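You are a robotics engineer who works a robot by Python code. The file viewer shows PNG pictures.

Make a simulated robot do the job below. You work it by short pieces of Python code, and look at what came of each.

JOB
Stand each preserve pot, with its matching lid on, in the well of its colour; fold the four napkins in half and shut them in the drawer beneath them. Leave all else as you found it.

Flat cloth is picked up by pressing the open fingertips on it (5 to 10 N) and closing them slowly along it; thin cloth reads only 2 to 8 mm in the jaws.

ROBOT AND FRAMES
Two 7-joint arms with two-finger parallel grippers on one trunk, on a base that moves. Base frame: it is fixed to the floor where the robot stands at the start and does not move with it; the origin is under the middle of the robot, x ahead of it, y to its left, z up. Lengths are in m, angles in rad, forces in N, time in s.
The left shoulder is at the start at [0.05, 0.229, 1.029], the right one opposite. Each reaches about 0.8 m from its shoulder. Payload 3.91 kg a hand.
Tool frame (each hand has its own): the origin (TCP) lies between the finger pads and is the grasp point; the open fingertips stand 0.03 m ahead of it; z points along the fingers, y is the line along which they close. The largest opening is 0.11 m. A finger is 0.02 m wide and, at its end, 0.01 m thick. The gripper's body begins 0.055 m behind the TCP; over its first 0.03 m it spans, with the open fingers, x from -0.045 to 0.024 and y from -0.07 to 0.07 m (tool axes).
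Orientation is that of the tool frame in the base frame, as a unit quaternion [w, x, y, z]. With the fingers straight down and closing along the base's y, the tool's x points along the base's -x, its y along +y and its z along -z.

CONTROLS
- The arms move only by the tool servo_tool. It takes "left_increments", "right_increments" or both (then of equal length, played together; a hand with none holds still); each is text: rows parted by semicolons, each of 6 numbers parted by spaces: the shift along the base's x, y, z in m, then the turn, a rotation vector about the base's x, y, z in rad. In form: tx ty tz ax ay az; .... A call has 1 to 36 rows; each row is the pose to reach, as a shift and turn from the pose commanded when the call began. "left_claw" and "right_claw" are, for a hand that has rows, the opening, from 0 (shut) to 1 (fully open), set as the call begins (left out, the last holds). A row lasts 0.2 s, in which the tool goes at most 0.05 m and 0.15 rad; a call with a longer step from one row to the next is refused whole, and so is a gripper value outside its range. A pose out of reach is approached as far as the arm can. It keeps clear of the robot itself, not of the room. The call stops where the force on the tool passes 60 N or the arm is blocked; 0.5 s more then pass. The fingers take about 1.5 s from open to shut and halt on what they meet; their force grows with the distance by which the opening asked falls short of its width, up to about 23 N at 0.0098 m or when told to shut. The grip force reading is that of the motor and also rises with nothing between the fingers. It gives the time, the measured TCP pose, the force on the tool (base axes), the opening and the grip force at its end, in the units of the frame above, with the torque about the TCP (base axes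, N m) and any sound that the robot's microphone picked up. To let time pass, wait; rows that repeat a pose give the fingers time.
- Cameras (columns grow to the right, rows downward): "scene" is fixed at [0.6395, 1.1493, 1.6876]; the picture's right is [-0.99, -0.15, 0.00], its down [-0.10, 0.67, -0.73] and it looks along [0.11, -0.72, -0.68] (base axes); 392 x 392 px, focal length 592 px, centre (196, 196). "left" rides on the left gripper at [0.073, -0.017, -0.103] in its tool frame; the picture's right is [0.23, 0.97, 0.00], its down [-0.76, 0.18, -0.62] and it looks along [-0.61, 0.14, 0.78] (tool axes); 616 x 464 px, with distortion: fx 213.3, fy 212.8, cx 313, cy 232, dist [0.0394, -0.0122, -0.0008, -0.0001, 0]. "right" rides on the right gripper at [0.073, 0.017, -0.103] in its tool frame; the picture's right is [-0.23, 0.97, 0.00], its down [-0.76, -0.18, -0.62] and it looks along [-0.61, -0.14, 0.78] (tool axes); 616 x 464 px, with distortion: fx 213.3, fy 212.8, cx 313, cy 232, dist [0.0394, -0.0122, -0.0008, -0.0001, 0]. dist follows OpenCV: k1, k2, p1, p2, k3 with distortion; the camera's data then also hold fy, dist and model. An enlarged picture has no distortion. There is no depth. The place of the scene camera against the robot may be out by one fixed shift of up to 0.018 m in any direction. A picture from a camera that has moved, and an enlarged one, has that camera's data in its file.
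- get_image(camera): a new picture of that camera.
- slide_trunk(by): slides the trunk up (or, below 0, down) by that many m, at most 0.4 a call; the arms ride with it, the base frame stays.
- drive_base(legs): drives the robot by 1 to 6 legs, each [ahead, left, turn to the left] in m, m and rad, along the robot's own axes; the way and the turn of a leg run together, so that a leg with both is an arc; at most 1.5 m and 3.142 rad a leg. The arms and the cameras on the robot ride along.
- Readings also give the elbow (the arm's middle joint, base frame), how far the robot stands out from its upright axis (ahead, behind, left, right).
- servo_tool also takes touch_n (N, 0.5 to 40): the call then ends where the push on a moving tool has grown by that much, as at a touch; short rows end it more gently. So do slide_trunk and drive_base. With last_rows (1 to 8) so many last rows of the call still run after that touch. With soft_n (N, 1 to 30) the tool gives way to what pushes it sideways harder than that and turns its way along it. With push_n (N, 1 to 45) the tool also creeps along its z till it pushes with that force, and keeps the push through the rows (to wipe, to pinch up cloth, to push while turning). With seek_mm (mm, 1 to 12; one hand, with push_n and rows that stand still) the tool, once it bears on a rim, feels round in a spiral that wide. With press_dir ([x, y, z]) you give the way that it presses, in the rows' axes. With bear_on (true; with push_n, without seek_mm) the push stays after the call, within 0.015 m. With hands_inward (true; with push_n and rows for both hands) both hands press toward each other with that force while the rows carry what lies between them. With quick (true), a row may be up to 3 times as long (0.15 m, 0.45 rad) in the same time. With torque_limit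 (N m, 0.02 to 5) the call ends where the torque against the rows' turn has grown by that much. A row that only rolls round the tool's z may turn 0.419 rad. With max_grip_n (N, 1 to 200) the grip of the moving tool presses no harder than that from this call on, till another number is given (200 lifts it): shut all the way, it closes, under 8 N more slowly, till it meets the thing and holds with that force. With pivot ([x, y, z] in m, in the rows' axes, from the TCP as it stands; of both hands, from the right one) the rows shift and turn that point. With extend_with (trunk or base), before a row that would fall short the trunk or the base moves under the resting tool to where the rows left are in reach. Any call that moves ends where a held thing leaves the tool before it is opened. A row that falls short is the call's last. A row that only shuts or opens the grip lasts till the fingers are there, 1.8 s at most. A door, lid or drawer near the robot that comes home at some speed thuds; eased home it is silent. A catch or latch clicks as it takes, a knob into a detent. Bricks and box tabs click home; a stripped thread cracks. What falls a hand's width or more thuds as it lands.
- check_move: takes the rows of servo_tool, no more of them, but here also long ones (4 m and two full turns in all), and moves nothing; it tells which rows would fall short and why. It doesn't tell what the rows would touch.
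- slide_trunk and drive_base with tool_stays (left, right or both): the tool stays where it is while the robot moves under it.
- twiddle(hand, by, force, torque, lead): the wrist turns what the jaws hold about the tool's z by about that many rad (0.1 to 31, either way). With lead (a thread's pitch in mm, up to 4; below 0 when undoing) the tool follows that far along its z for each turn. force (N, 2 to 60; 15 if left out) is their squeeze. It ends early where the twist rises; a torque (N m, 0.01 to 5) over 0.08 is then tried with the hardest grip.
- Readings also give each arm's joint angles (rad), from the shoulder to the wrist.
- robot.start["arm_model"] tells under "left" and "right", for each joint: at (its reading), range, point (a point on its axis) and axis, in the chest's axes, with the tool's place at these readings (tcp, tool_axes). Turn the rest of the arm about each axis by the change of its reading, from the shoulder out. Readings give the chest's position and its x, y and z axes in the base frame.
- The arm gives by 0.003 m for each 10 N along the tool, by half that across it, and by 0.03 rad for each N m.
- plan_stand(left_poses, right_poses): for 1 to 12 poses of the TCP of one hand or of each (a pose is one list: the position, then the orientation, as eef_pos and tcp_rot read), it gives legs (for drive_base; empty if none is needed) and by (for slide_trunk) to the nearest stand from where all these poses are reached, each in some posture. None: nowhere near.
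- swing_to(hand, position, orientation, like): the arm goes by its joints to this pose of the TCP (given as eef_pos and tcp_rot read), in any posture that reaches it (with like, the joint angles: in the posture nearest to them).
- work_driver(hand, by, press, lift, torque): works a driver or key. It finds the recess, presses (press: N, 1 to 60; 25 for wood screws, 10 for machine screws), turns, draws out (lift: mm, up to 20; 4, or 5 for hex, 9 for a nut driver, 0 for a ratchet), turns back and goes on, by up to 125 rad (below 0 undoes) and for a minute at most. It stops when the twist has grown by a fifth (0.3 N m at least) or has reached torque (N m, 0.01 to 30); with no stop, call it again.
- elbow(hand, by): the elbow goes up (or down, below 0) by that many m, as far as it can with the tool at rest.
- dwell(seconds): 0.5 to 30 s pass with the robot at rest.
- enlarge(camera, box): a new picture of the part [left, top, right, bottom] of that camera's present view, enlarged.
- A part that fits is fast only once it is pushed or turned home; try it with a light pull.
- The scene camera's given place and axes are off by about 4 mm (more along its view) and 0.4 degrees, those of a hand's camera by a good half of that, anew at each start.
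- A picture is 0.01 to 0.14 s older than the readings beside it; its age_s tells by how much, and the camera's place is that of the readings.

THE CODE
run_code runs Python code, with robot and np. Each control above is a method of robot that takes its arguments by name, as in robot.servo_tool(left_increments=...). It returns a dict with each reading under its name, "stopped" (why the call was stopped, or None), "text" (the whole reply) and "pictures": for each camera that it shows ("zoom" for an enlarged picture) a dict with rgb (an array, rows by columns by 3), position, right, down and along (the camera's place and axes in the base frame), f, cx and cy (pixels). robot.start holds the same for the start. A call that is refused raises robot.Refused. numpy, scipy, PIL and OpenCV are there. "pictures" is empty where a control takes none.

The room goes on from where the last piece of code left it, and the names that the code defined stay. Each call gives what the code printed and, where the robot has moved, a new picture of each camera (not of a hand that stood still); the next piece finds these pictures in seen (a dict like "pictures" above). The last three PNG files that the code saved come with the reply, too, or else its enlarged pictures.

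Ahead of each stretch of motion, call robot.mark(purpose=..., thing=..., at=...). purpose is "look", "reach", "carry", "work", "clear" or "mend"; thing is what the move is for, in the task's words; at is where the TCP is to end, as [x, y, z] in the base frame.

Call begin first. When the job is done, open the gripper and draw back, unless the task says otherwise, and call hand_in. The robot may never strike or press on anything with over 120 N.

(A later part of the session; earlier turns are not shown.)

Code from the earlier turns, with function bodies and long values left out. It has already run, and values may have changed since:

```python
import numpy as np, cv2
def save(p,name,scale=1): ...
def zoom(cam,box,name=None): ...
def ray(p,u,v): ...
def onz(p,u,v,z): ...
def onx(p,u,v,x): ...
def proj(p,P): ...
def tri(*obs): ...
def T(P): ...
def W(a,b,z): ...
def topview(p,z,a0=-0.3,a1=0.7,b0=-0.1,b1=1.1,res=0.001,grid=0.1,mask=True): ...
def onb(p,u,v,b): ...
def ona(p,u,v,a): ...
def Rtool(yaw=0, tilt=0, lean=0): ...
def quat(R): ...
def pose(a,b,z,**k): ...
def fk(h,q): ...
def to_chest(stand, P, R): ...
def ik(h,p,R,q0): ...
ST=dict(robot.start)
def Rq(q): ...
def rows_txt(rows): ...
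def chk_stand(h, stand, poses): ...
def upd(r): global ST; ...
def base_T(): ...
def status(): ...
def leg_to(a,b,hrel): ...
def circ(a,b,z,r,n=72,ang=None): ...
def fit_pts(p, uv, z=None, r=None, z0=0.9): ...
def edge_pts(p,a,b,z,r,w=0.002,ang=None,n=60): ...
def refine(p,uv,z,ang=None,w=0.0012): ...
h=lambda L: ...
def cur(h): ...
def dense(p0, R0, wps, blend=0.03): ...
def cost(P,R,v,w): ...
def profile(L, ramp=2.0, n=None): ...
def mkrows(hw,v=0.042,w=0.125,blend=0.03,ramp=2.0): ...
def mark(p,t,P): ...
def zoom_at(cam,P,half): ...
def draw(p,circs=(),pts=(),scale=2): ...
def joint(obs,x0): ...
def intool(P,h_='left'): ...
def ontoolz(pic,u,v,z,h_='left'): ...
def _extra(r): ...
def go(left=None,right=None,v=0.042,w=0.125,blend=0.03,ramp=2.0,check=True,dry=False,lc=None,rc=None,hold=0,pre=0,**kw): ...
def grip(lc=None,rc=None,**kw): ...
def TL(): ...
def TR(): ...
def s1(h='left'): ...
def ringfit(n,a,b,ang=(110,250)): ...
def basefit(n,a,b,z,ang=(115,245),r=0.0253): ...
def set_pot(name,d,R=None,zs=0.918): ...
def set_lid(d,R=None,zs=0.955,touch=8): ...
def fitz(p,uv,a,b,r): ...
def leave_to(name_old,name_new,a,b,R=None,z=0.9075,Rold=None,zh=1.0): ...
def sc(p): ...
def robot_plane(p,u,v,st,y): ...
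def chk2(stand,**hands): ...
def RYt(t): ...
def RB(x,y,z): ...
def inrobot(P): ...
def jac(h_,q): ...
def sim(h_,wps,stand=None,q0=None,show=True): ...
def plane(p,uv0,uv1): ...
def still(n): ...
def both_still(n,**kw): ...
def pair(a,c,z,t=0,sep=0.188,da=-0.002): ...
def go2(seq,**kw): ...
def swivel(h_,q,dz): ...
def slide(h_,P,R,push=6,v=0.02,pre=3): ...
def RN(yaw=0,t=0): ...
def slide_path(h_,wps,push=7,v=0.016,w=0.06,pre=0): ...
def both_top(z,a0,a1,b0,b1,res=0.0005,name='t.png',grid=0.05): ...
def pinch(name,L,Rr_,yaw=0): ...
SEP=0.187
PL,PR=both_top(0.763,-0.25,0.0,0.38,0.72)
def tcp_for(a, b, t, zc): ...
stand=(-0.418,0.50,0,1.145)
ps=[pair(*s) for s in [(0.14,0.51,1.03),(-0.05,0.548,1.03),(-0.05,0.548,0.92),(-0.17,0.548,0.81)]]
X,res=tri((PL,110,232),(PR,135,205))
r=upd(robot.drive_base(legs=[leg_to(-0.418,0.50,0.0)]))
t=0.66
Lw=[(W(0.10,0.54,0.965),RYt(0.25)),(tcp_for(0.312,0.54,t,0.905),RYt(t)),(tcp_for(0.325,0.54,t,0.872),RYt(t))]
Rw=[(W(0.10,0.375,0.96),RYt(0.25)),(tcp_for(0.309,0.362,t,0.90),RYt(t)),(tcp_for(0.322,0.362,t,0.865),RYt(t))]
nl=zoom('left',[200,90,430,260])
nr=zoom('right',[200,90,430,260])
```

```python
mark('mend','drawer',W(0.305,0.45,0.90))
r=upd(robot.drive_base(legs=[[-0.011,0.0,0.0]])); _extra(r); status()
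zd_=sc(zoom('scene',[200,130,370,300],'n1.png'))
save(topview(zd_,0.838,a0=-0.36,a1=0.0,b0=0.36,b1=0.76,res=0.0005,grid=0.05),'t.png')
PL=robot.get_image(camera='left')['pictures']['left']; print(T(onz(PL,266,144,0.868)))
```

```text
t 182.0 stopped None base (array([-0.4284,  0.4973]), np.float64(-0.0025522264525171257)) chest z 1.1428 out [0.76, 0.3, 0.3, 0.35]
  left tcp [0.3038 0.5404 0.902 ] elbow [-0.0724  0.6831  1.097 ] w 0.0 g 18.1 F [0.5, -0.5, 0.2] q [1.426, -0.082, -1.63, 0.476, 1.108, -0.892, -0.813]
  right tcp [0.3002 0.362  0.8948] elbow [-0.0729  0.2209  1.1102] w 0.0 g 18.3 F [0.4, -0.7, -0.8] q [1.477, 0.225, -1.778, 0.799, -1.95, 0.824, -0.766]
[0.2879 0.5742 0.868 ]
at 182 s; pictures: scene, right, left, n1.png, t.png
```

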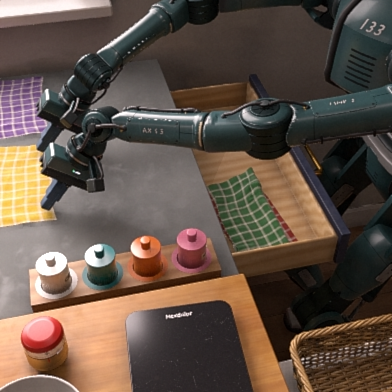

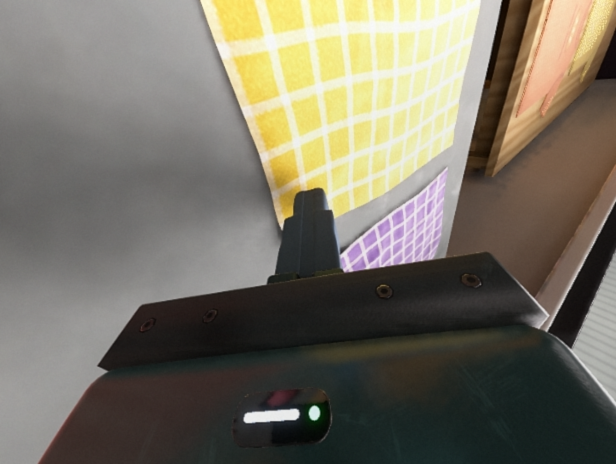

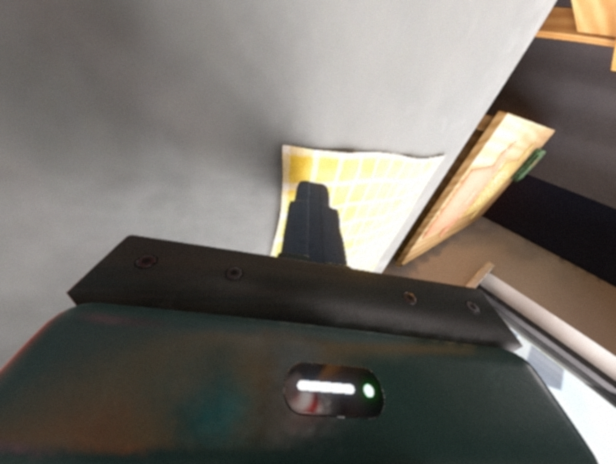

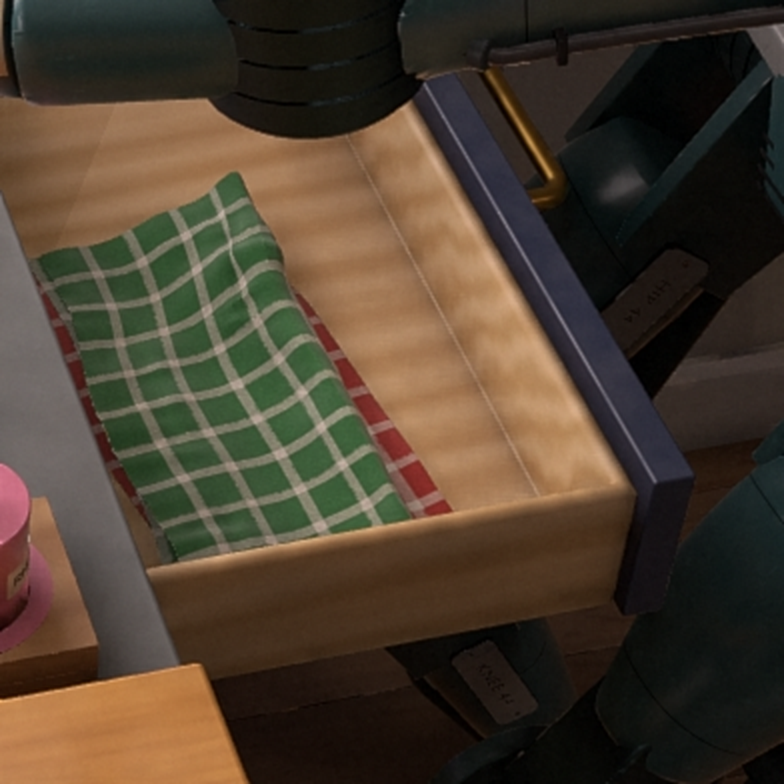

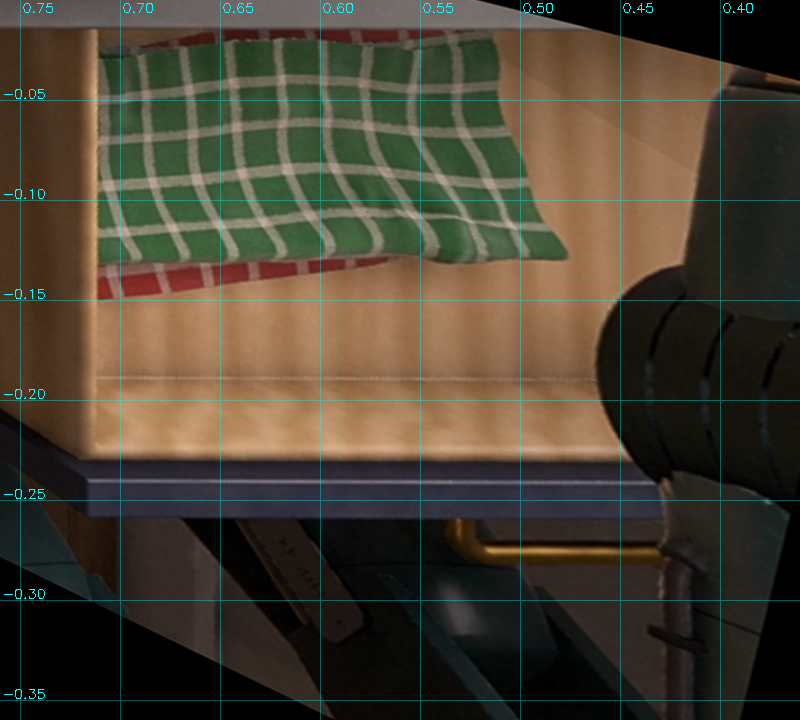

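```python
t=0.70
mark('reach','yellow napkin',W(0.315,0.45,0.893))
go(left=[(tcp_for(0.323,0.54,t,0.866),RYt(t))],right=[(tcp_for(0.323,0.362,t,0.8595),RYt(t))],v=0.02)
both_still(4,push_n=6,press_dir=[0,0,-1])
nl=zoom('left',[200,90,430,260]); nr=zoom('right',[200,90,430,260]); save(np.hstack([nl['rgb'],nr['rgb']]),'n0.png')
```

```text
184.1 left [0.3117 0.5404 0.8925] w 0.0 g 18.1 F [0.4, -0.3, 4.7] M [0.01, -0.01, 0.07] elb [-0.0761  0.6686  1.089 ]
184.1 right [0.3113 0.3612 0.8837] w 0.0 g 17.5 F [-1.5, -2.3, 6.5] M [0.08, -0.16, 0.06] elb [-0.073   0.2315  1.099 ]
at 184 s; pictures: scene, right, left, n0.png
```

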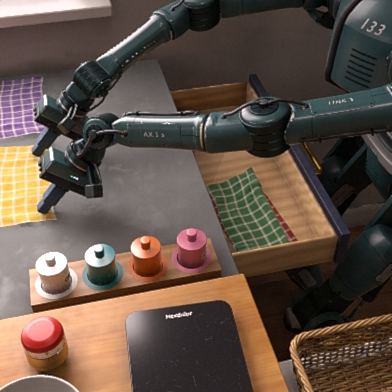

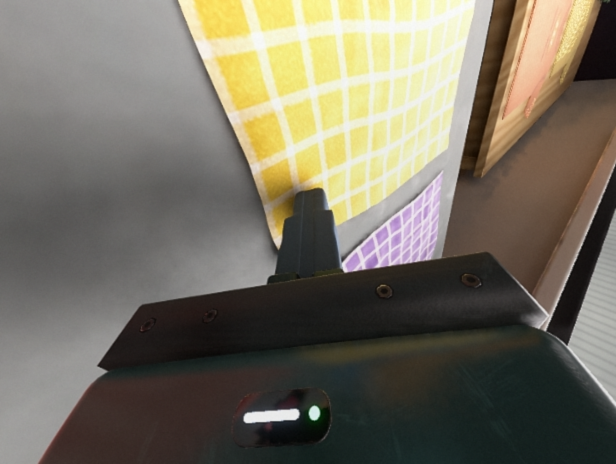

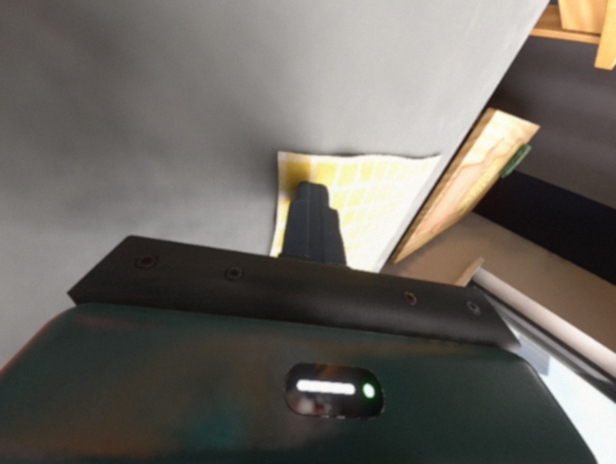

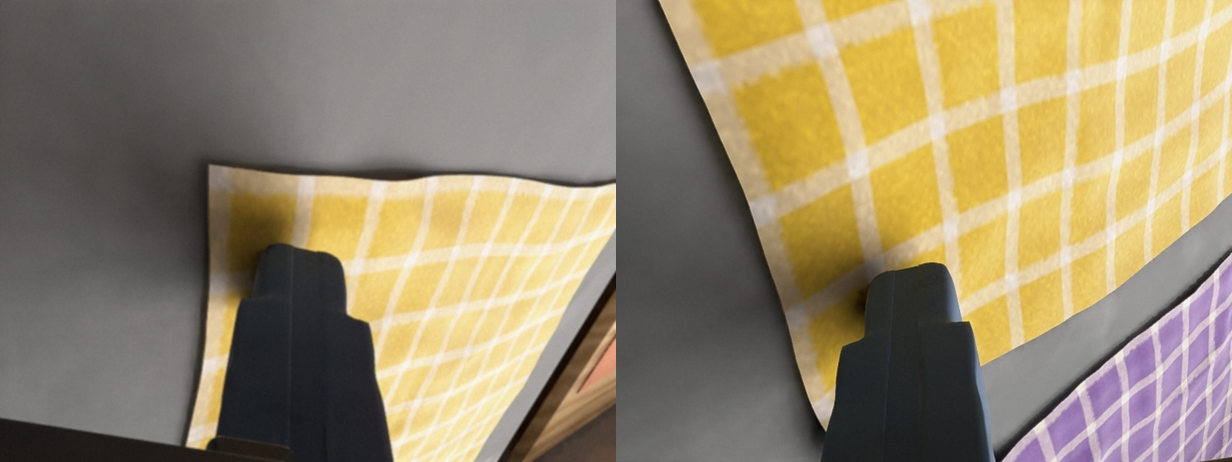

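```python
def drag_wps(a0,b0,a1,b1,t0,t1,z0,z1,n=8):
    return [(tcp_for(a0+(a1-a0)*s,b0+(b1-b0)*s,t0+(t1-t0)*s,z0+(z1-z0)*s),RYt(t0+(t1-t0)*s)) for s in np.linspace(0,1,n+1)[1:]]
def push_path(push,v=0.022,**hw):
    rows=mkrows(hw,v=v,w=0.08,ramp=2,blend=0.01); args={k+'_increments':rows_txt(r) for k,r in rows.items()}
    c=robot.check_move(**args)['text']
    if 'short' in c: raise RuntimeError(c)
    r=upd(robot.servo_tool(**args,push_n=push,press_dir=[0,0,-1])); _extra(r)
    for k in hw: s1(k)
mark('carry','yellow napkin',W(0.05,0.51,0.89))
push_path(6,left=drag_wps(0.323,0.5404,0.045,0.598,0.7,0.15,0.863,0.863),right=drag_wps(0.323,0.361,0.045,0.419,0.7,0.15,0.8543,0.856))
zz=sc(robot.enlarge(camera='scene',box=[20,100,220,280])['pictures']['zoom'])
save(topview(zz,0.868,a0=-0.05,a1=0.42,b0=0.28,b1=0.72,res=0.0006,grid=0.05),'t.png')
```

```text
187.6 left [0.053  0.5972 0.8935] w 0.0 g 17.8 F [4.3, 0.7, 6.6] M [0.01, -0.08, 0.0] elb [-0.1038  0.8702  1.1   ]
187.6 right [0.053  0.4195 0.8877] w 0.0 g 17.6 F [4.7, 0.2, 5.7] M [0.12, -0.05, 0.05] elb [-0.0921  0.1477  1.1341]
at 188 s; pictures: scene, right, left, t.png
```

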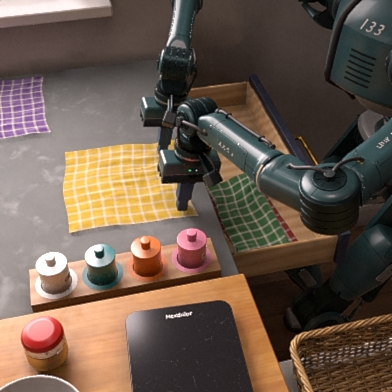

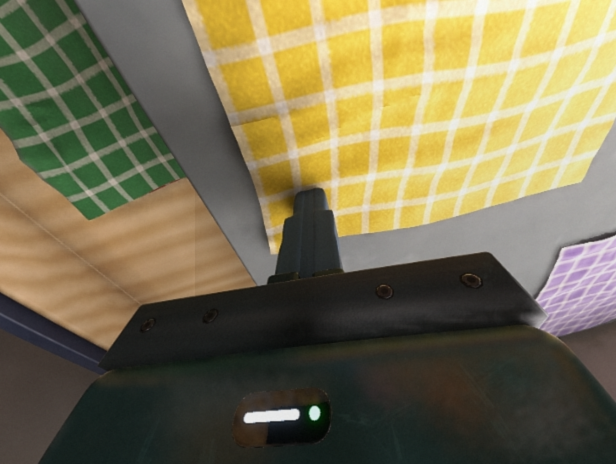

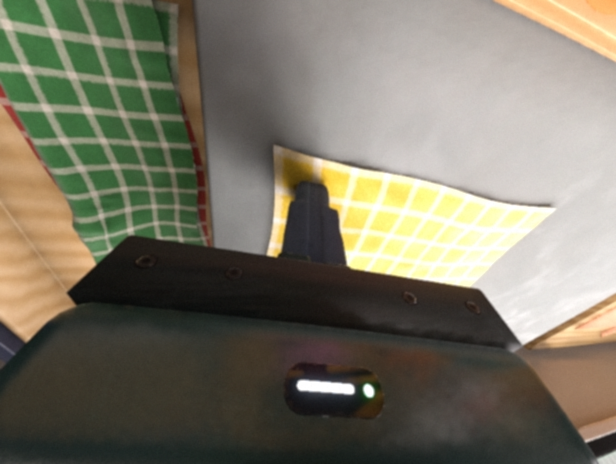

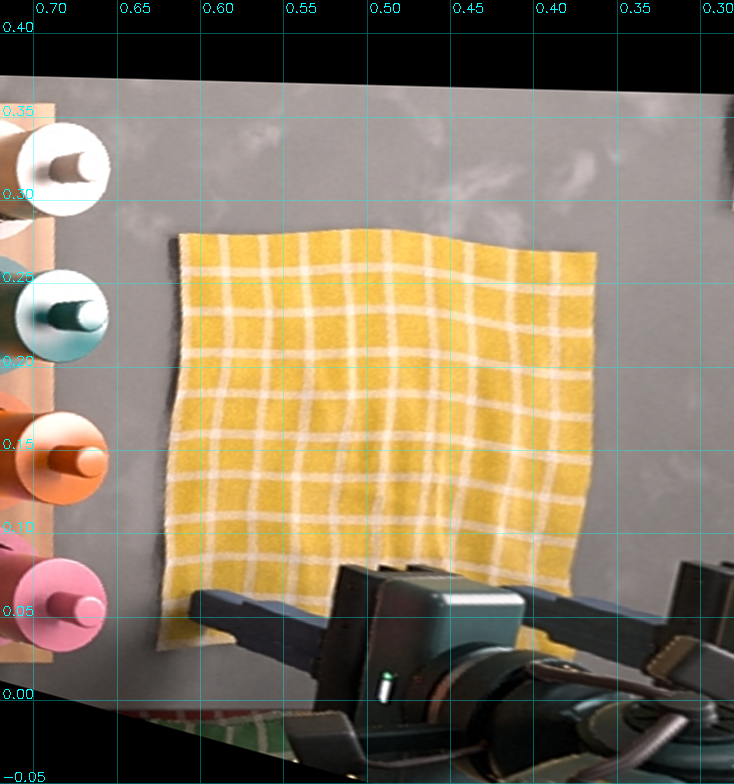

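```python
pl_,pr_=TL(),TR()
mark('reach','yellow napkin',W(0.153,0.493,0.893))
go(left=[(W(pl_[0],pl_[1],0.915),RYt(0.15))],right=[(W(pr_[0],pr_[1],0.909),RYt(0.15))],v=0.03,ramp=1)
go(left=[(W(0.157,0.589,0.935),RN(-0.04,0))],right=[(W(0.149,0.398,0.929),RN(-0.04,-0.01))],lc=0.46,rc=0.46); s1('left'); s1('right')
DZ=-0.0067
PL,PR=both_top(0.868,-0.01,0.31,0.34,0.66)
```

```text
189.9 left [0.1562 0.5884 0.9353] w 0.0503 g 0.0 F [0.0, 0.4, 0.5] M [-0.06, 0.0, 0.0] elb [-0.0721  0.7837  1.1211]
189.9 right [0.1492 0.3983 0.9292] w 0.051 g 0.0 F [0.2, -0.9, -0.4] M [0.1, 0.03, 0.0] elb [-0.0744  0.2019  1.143 ]
at 190 s; pictures: scene, right, left, t.png
```

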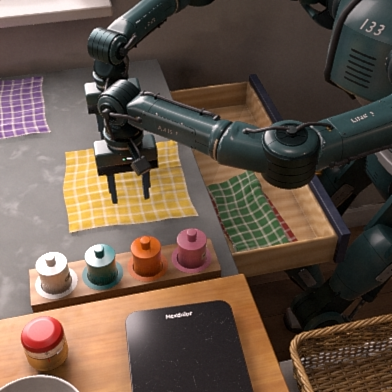

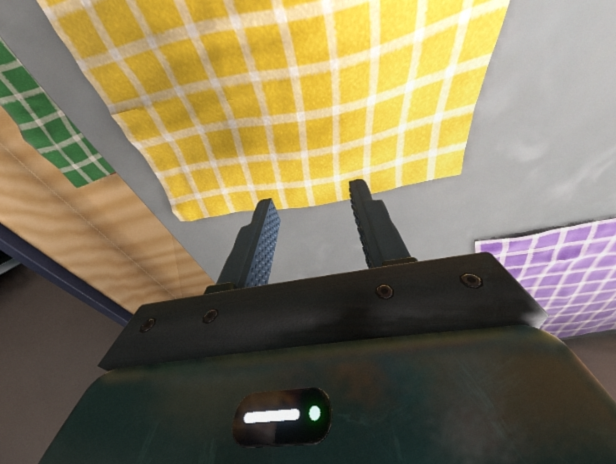

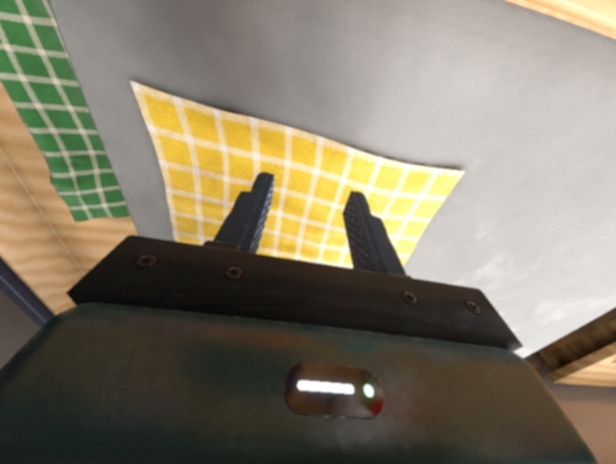

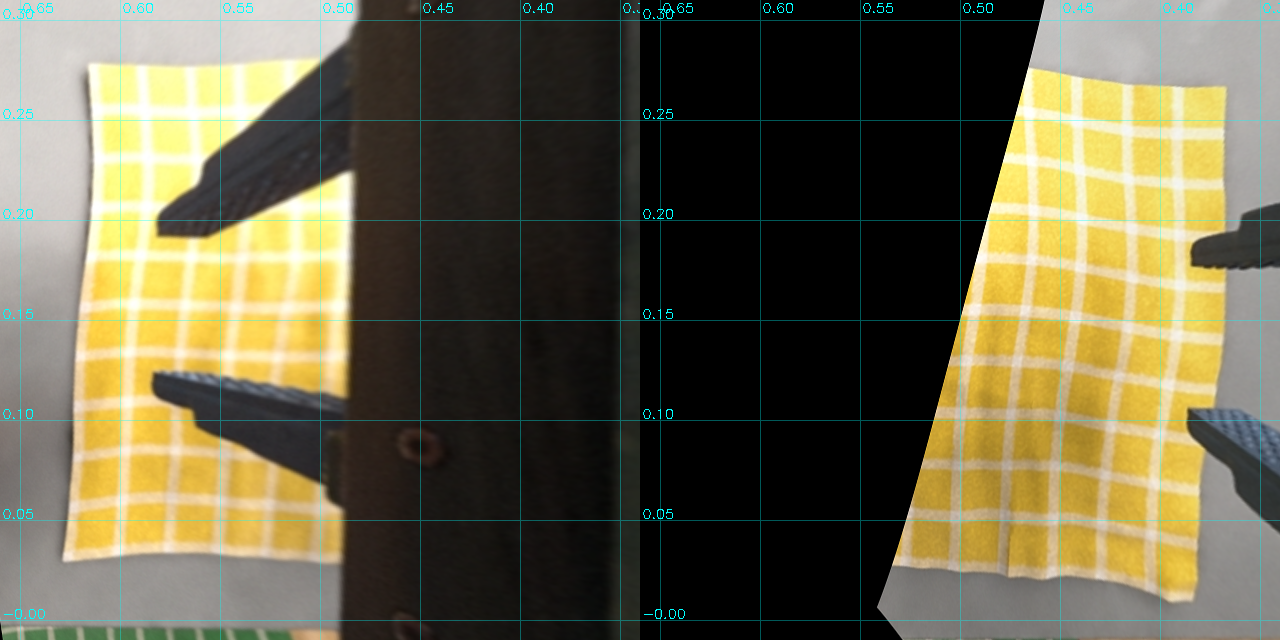

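```python
def pinch(name,L,Rr_,yaw=0):
    C=W((L[0]+Rr_[0])/2,(L[1]+Rr_[1])/2,0.893)
    mark('reach',name,C)
    go(left=[(W(L[0],L[1],0.8965),RN(yaw,-0.002))],right=[(W(Rr_[0],Rr_[1],0.8895),RN(yaw,-0.010))],v=0.025)
    mark('work',name,C)
    both_still(3,push_n=8)
    if min(ST['left_contact_force'][2],ST['right_contact_force'][2])<5: both_still(2,push_n=8)
    both_still(4,push_n=8,left_claw=0.0,right_claw=0.0,max_grip_n=7.9)
    if max(ST['left_gripper_width'],ST['right_gripper_width'])>0.005: both_still(2,push_n=7,left_claw=0.0,right_claw=0.0,max_grip_n=18)
pinch('yellow napkin',(0.158,0.593),(0.144,0.398),yaw=-0.07)
PL,PR=both_top(0.868,-0.01,0.31,0.34,0.66)
```

```text
191.9 left [0.1586 0.5937 0.893 ] w 0.0503 g 0.1 F [-0.6, 0.4, 8.7] M [0.02, 0.04, 0.01] elb [-0.0736  0.7832  1.103 ]
191.9 right [0.1441 0.3971 0.8862] w 0.051 g 0.1 F [-0.2, -1.1, 7.9] M [-0.05, 0.03, 0.0] elb [-0.076   0.2005  1.1219]
197.1 left [0.1572 0.5926 0.893 ] w 0.002 g 8.9 F [-3.0, -1.0, 8.1] M [-0.03, 0.09, 0.01] elb [-0.0734  0.7832  1.1018]
197.1 right [0.1437 0.3981 0.8861] w 0.0105 g 7.5 F [0.5, -0.9, 7.4] M [-0.03, 0.04, 0.02] elb [-0.076   0.2005  1.1219]
198.4 left [0.1572 0.5926 0.893 ] w 0.002 g 22.9 F [-2.9, -1.2, 8.3] M [-0.02, 0.1, 0.02] elb [-0.0734  0.7832  1.1018]
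198.4 right [0.1443 0.3981 0.886 ] w 0.0095 g 14.8 F [0.1, 0.7, 7.2] M [0.07, 0.05, 0.0] elb [-0.0756  0.2014  1.1209]
at 198 s; pictures: scene, right, left, t.png
```

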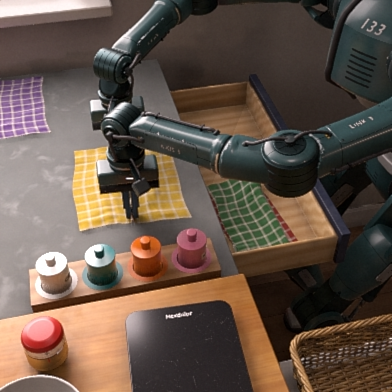

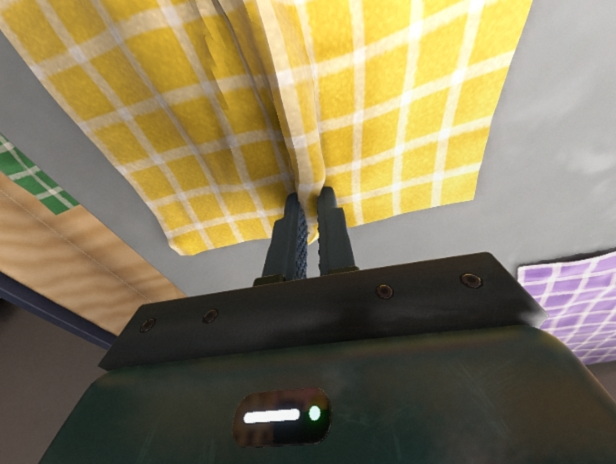

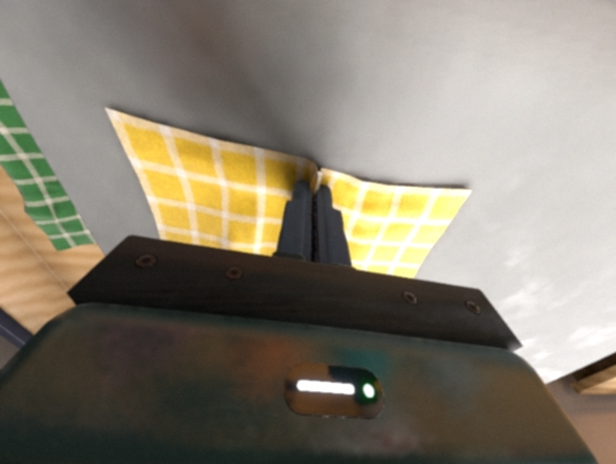

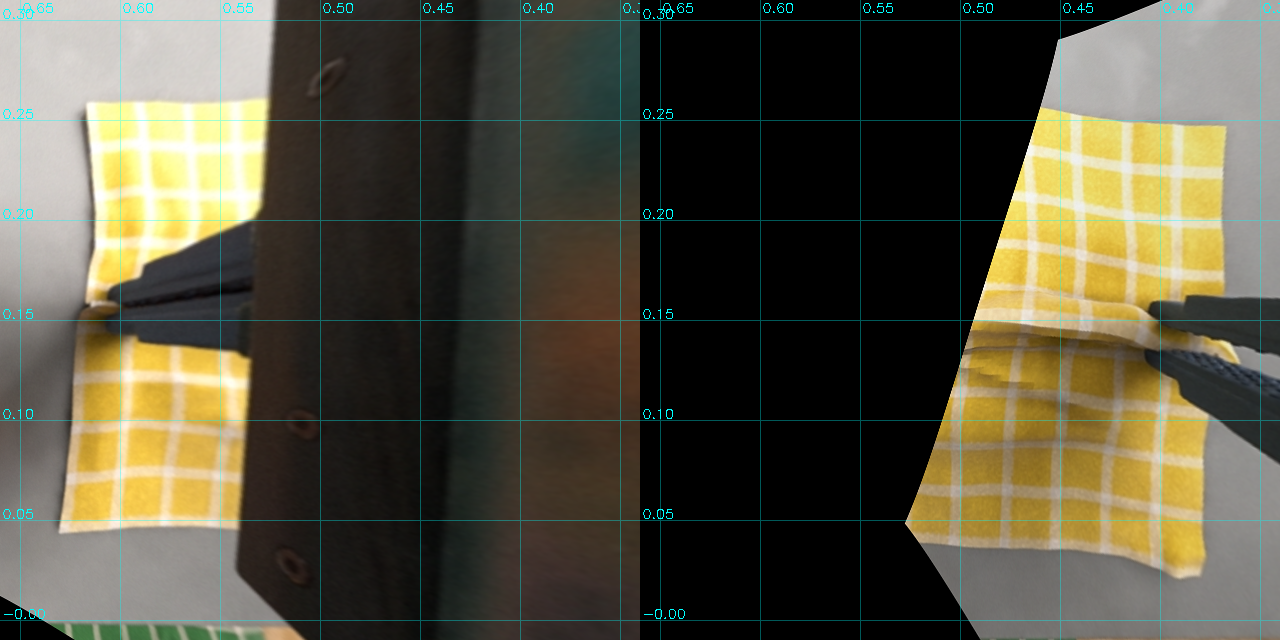

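```python
r=upd(robot.servo_tool(right_increments=still(2),push_n=5,right_claw=0.0,max_grip_n=200)); _extra(r); s1('right')
SEP=0.1935; DZ=-0.0055
if 0.001<ST['right_gripper_width']<0.008:
    mark('work','yellow napkin',W(0.12,0.51,1.035))
    go(left=[(W(0.157,0.5925,0.94),RN(-0.07,0)),pair(0.12,0.51,1.035,0,SEP)[0]],right=[(W(0.144,0.3985,0.934),RN(-0.07,0)),pair(0.12,0.51,1.035,0,SEP)[1]],v=0.026); s1('left'); s1('right')
    zz=sc(zoom('scene',[60,75,220,235],'n1.png'))
    nl=zoom('left',[240,90,400,220]); save(nl,'n0.png',1.5)
```

```text
198.9 right [0.1443 0.3981 0.886 ] w 0.0095 g 15.4 F [0.6, -0.2, 5.8] M [0.05, 0.04, 0.0] elb [-0.0756  0.2014  1.1209]
at 199 s; pictures: scene
```

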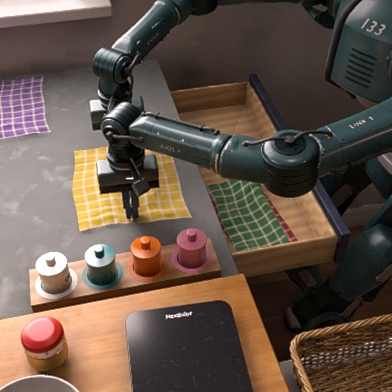

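```python
nr=zoom('right',[255,140,375,260]); save(nr,'n0.png',1.5)
```

```text
at 199 s; pictures: n0.png
```

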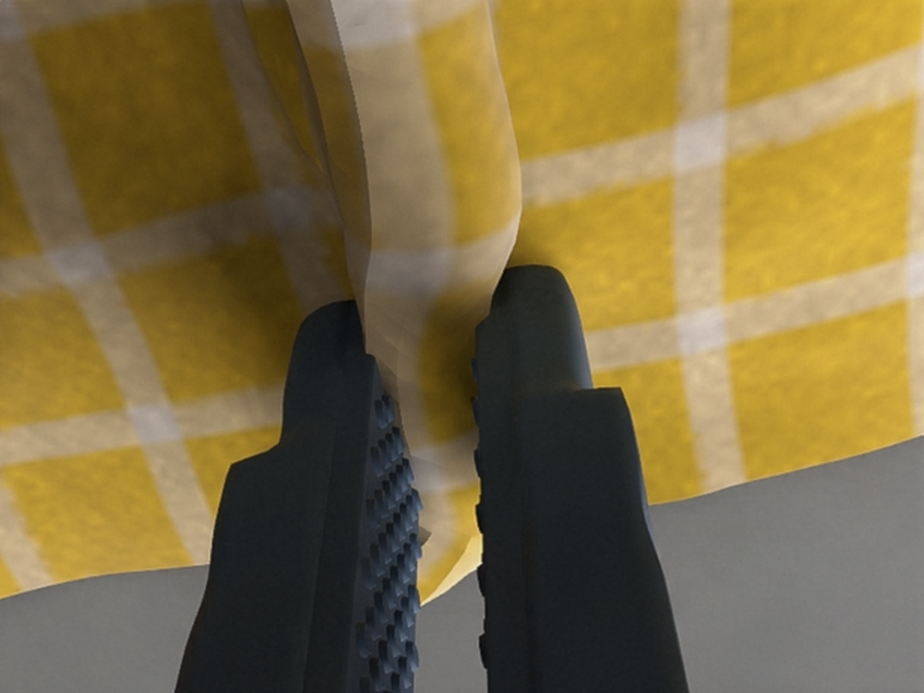

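```python
mark('work','yellow napkin',W(0.12,0.51,1.035))
go(left=[(W(0.157,0.5925,0.94),RN(-0.07,0)),pair(0.12,0.51,1.035,0,SEP)[0]],right=[(W(0.144,0.3985,0.934),RN(-0.07,0)),pair(0.12,0.51,1.035,0,SEP)[1]],v=0.022,lc=0.0,rc=0.0); s1('left'); s1('right')
zz=sc(zoom('scene',[60,75,220,235],'n1.png'))
nl=zoom('left',[240,90,400,220]); save(nl,'n0.png',1.5)
```

```text
201.0 left [0.1213 0.6068 1.0307] w 0.002 g 23.1 F [-0.1, -0.1, 0.2] M [0.01, -0.02, -0.02] elb [-0.0804  0.8216  1.165 ]
201.0 right [0.1182 0.4123 1.0261] w 0.0095 g 14.9 F [0.2, -0.3, -0.1] M [0.03, 0.03, 0.01] elb [-0.0812  0.1896  1.1909]
at 201 s; pictures: scene, right, left, n1.png, n0.png
```

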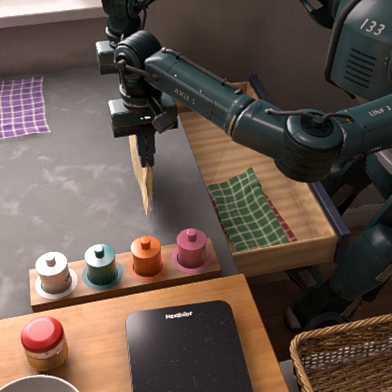

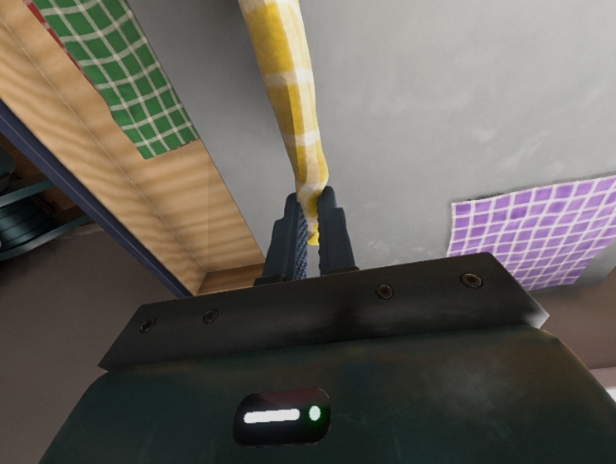

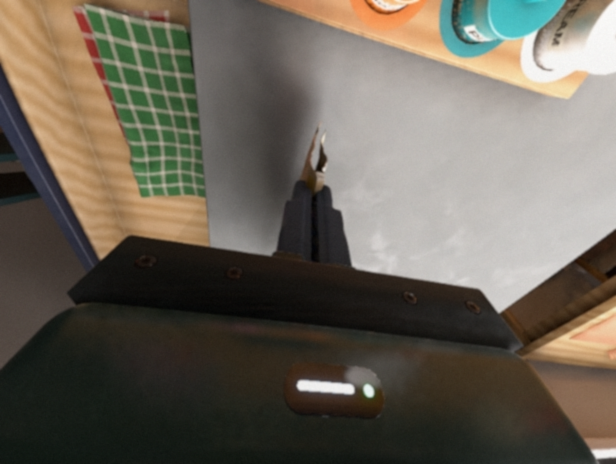

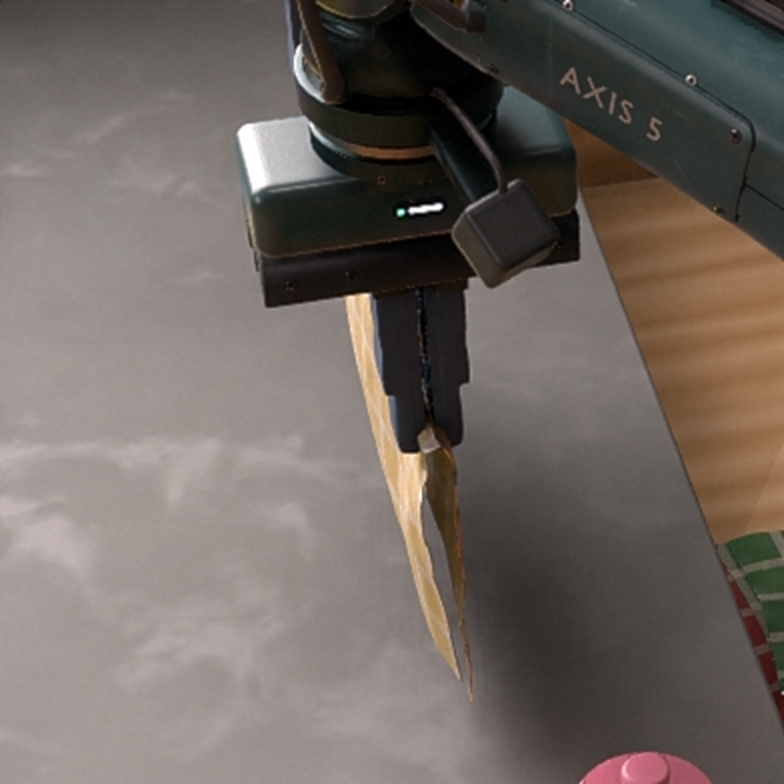

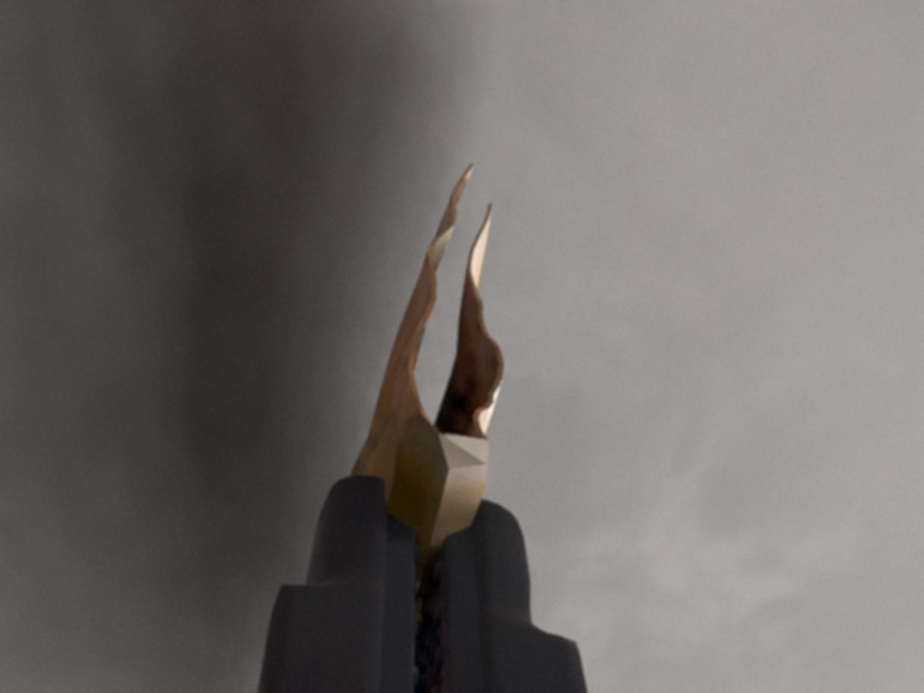

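```python
for s_,l_ in (((472,702),(472,164)),((460,681),(490,204))):
    X,res=tri((zz,s_[0]/2,s_[1]/2),(nl,l_[0]/1.5,l_[1]/1.5)); print(T(X),res,'below tips',TL()[2]-0.03-X[2])
PL=seen['left']; PR=seen['right']
zd_=sc(zoom('scene',[195,150,315,270],'n1.png'))
pl=zoom('left',[60,0,240,215]); save(pl,'n0.png',1.5)
pr=zoom('right',[90,80,220,180]); save(pr,'n2.png',1.5)
```

```text
[0.1195 0.6369 0.8925] [0.005, 0.005] below tips 0.10819032522561345
[0.1234 0.6331 0.9016] [0.0054, 0.0054] below tips 0.099137843753897
at 202 s; pictures: n1.png, n0.png, n2.png
```

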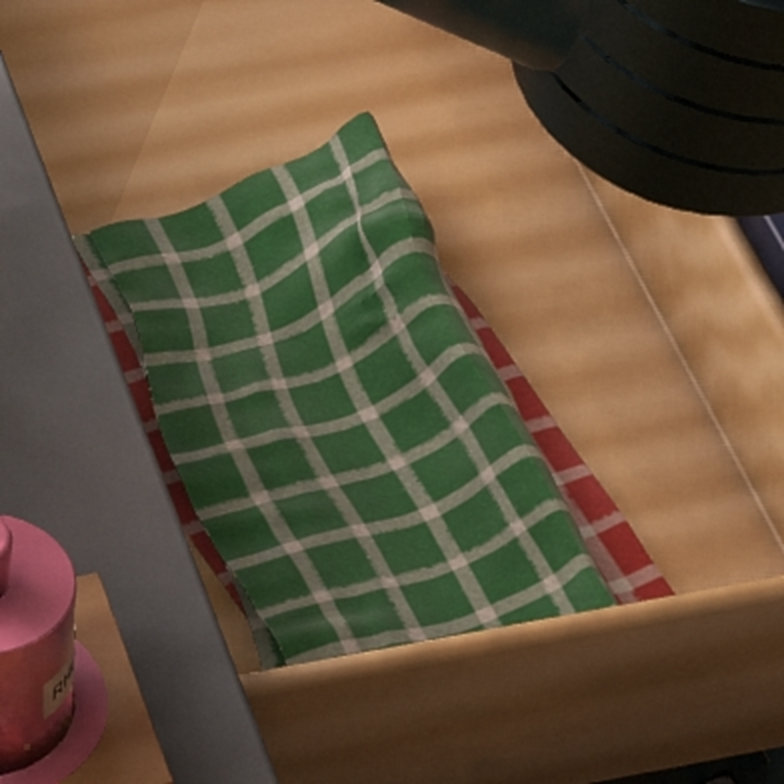

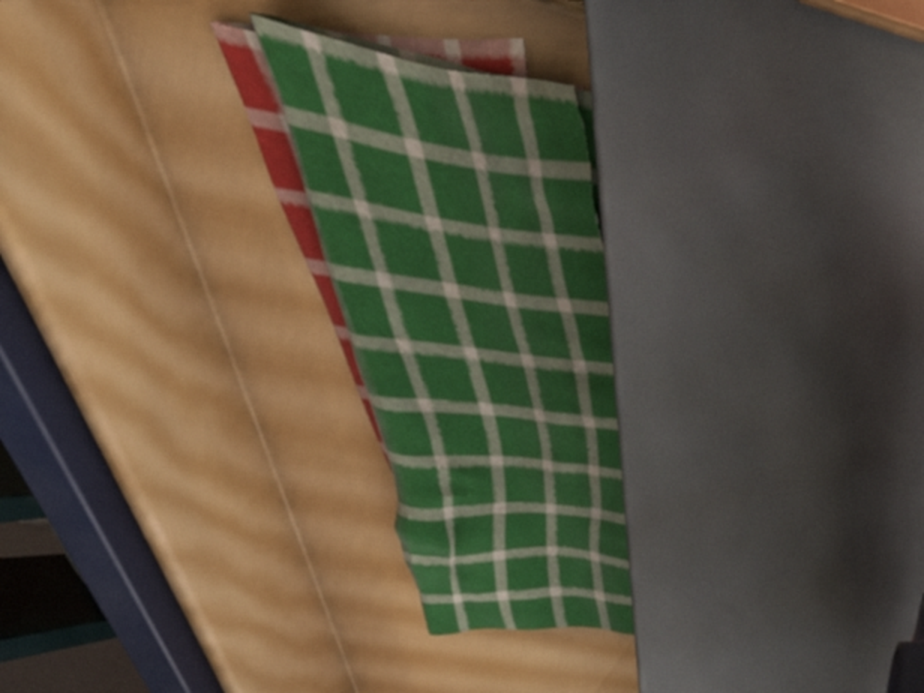

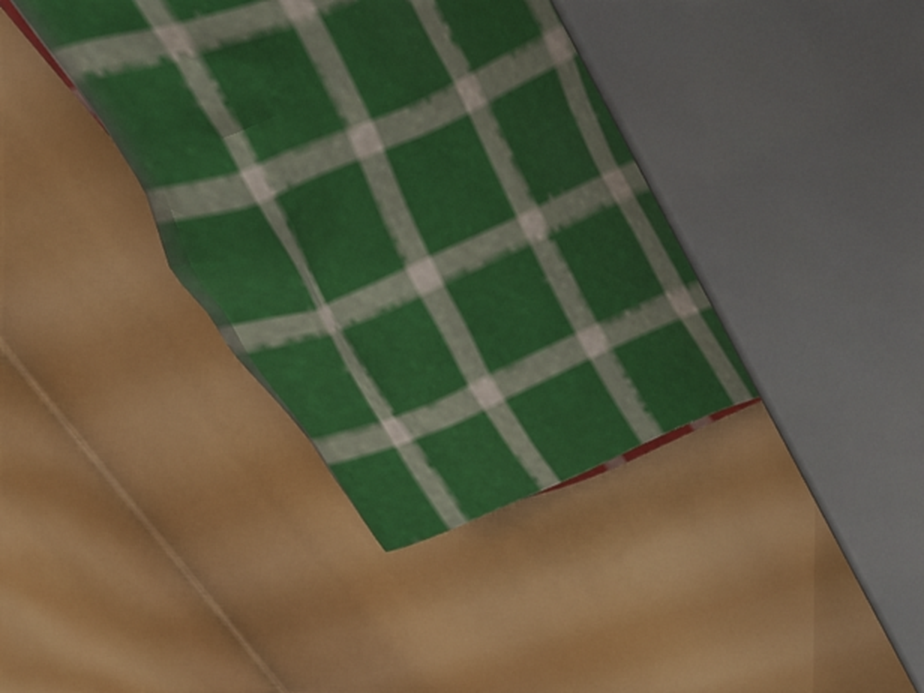

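```python
for nm,l_,r_,s_ in (('fold corner',(429,634),(386,551),(366,111)),('x1',(460,598),(398,432),(346,174)),('x2',(450,555),(327,320),(360,215)),('x3',(447,511),(257,185),(376,274)),('mid',(552,509),(471,92),(252,349))):
    X,res=tri((pl,l_[0]/1.5,l_[1]/1.5),(zd_,s_[0]/2,s_[1]/2)); print(nm,T(X),res)
for nm,l_,s_ in (('left fold',(362,210),(518,530)),('left hem side',(548,242),(310,578))):
    X,res=tri((pl,l_[0]/1.5,l_[1]/1.5),(zd_,s_[0]/2,s_[1]/2)); print(nm,T(X),res)
```

```text
fold corner [-0.1485  0.4249  0.7933] [0.001, 0.001]
x1 [-0.1358  0.4434  0.781 ] [0.0006, 0.0006]
x2 [-0.1314  0.4725  0.7872] [0.0004, 0.0004]
x3 [-0.1318  0.4933  0.7788] [0.0015, 0.0015]
mid [-0.0882  0.4973  0.7581] [0.0035, 0.0035]
left fold [-0.1418  0.6154  0.7709] [0.0011, 0.0011]
left hem side [-0.0686  0.6214  0.7724] [0.0009, 0.0009]
at 202 s; pictures: none, as the robot has not moved
```

```python
c=0.548
s_a=[(-0.052,c,1.04,0,SEP),(-0.052,c,0.925,0,SEP)]; s_b=[(-0.066,c,0.905,0,SEP),(-0.125,c,0.85,0,SEP),(-0.168,c,0.818,0,SEP)]
go2(s_a+s_b,dry=True); sim('right',[pair(*s)[1] for s in s_a+s_b])
mark('carry','yellow napkin',W(-0.168,c,0.818))
go2(s_a,v=0.032,ramp=2.5,blend=0.025)
go2(s_b,v=0.017,ramp=1.5,blend=0.01); s1('left'); s1('right')
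nl=zoom('left',[260,100,500,270]); save(nl,'n0.png',1.5)
zoom('scene',[180,130,320,270],'n1.png');
```

```text
13 every row is in reach
[-0.054   0.4513  1.0345] elbow [-0.097   0.1542  1.2065] min b 0.153 [ 1.79  0.44 -1.54  1.92 -1.34  1.62 -0.08]
[-0.054   0.4513  0.9195] elbow [-0.0896  0.1553  1.1488] min b 0.153 [ 1.6   0.43 -1.71  1.95 -1.6   1.44 -0.05]
[-0.068   0.4513  0.8995] elbow [-0.0896  0.1554  1.1384] min b 0.155 [ 1.57  0.43 -1.75  1.99 -1.65  1.41 -0.01]
[-0.127   0.4513  0.8445] elbow [-0.0899  0.1613  1.1049] min b 0.155 [ 1.46  0.41 -1.86  2.13 -1.84  1.35  0.19]
[-0.17    0.4513  0.8125] elbow [-0.091   0.1714  1.0787] min b 0.162 [ 1.37  0.37 -1.93  2.2  -1.99  1.34  0.34]
207.7 left [-0.1681  0.6445  0.818 ] w 0.002 g 23.3 F [0.1, 0.2, 0.3] M [-0.02, 0.01, -0.02] elb [-0.1749  0.9439  1.045 ]
207.7 right [-0.1704  0.4513  0.8129] w 0.0095 g 14.9 F [0.4, -0.6, -0.1] M [0.06, 0.05, 0.02] elb [-0.0909  0.172   1.078 ]
at 208 s; pictures: scene, right, left, n0.png, n1.png
```

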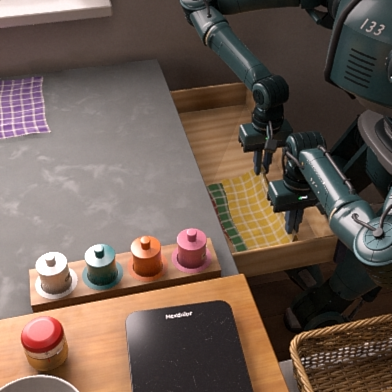

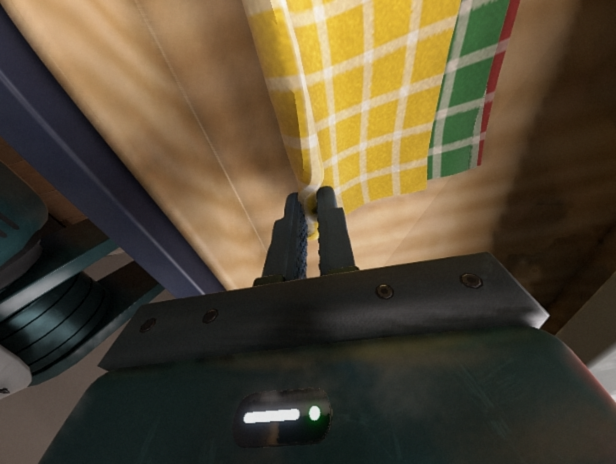

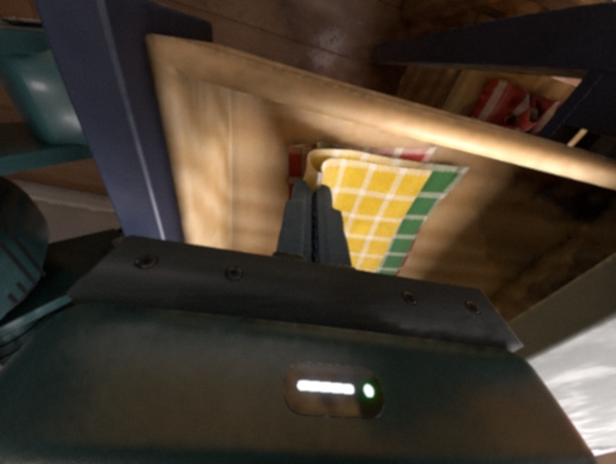

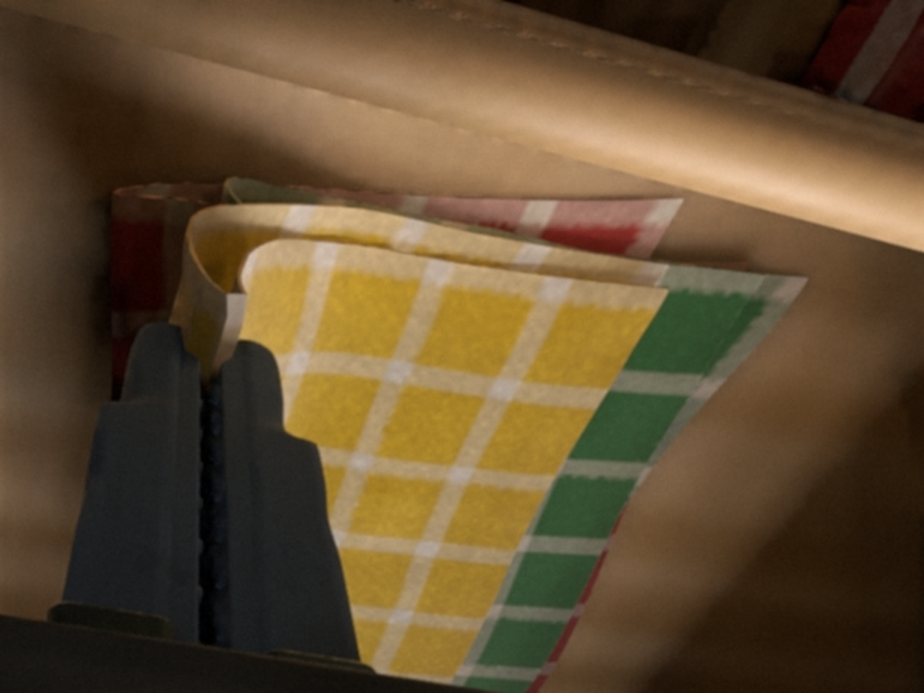

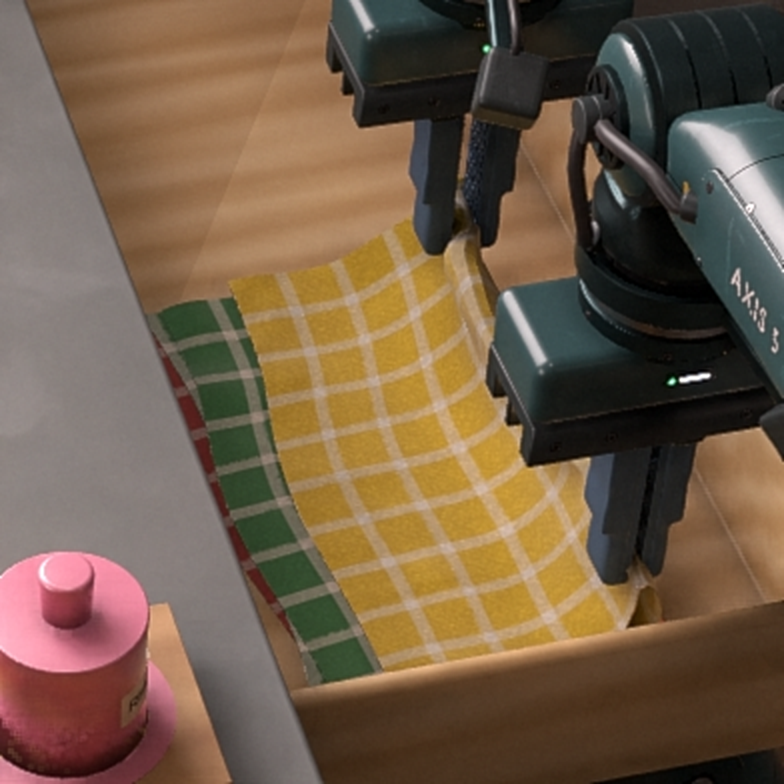

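```python
go2([(-0.182,c,0.806,0,SEP)],v=0.012,ramp=1)
mark('clear','yellow napkin',W(-0.18,c,0.90))
grip(lc=0.27,rc=0.29)
go2([(-0.183,c,0.855,0,SEP),(-0.11,c,0.95,0,SEP)],v=0.034,blend=0.02); s1('left'); s1('right')
PL,PR=both_top(0.772,-0.25,0.0,0.38,0.72)
zoom('scene',[195,150,315,270],'n1.png')
zp=sc(robot.enlarge(camera='scene',box=[0,60,100,160])['pictures']['zoom'])
save(topview(zp,0.868,a0=0.25,a1=0.45,b0=0.0,b1=0.35,res=0.0005,grid=0.05),'n0.png')
```

```text
211.3 left [-0.1101  0.6447  0.95  ] w 0.0299 g 0.0 F [-0.3, 0.0, 0.0] M [-0.01, -0.03, -0.01] elb [-0.1514  0.9414  1.1152]
211.3 right [-0.1112  0.4511  0.9454] w 0.0316 g 0.1 F [-0.1, -0.3, -0.4] M [0.02, -0.01, 0.01] elb [-0.0916  0.1517  1.1582]
at 211 s; pictures: scene, right, left, t.png, n1.png, n0.png
```

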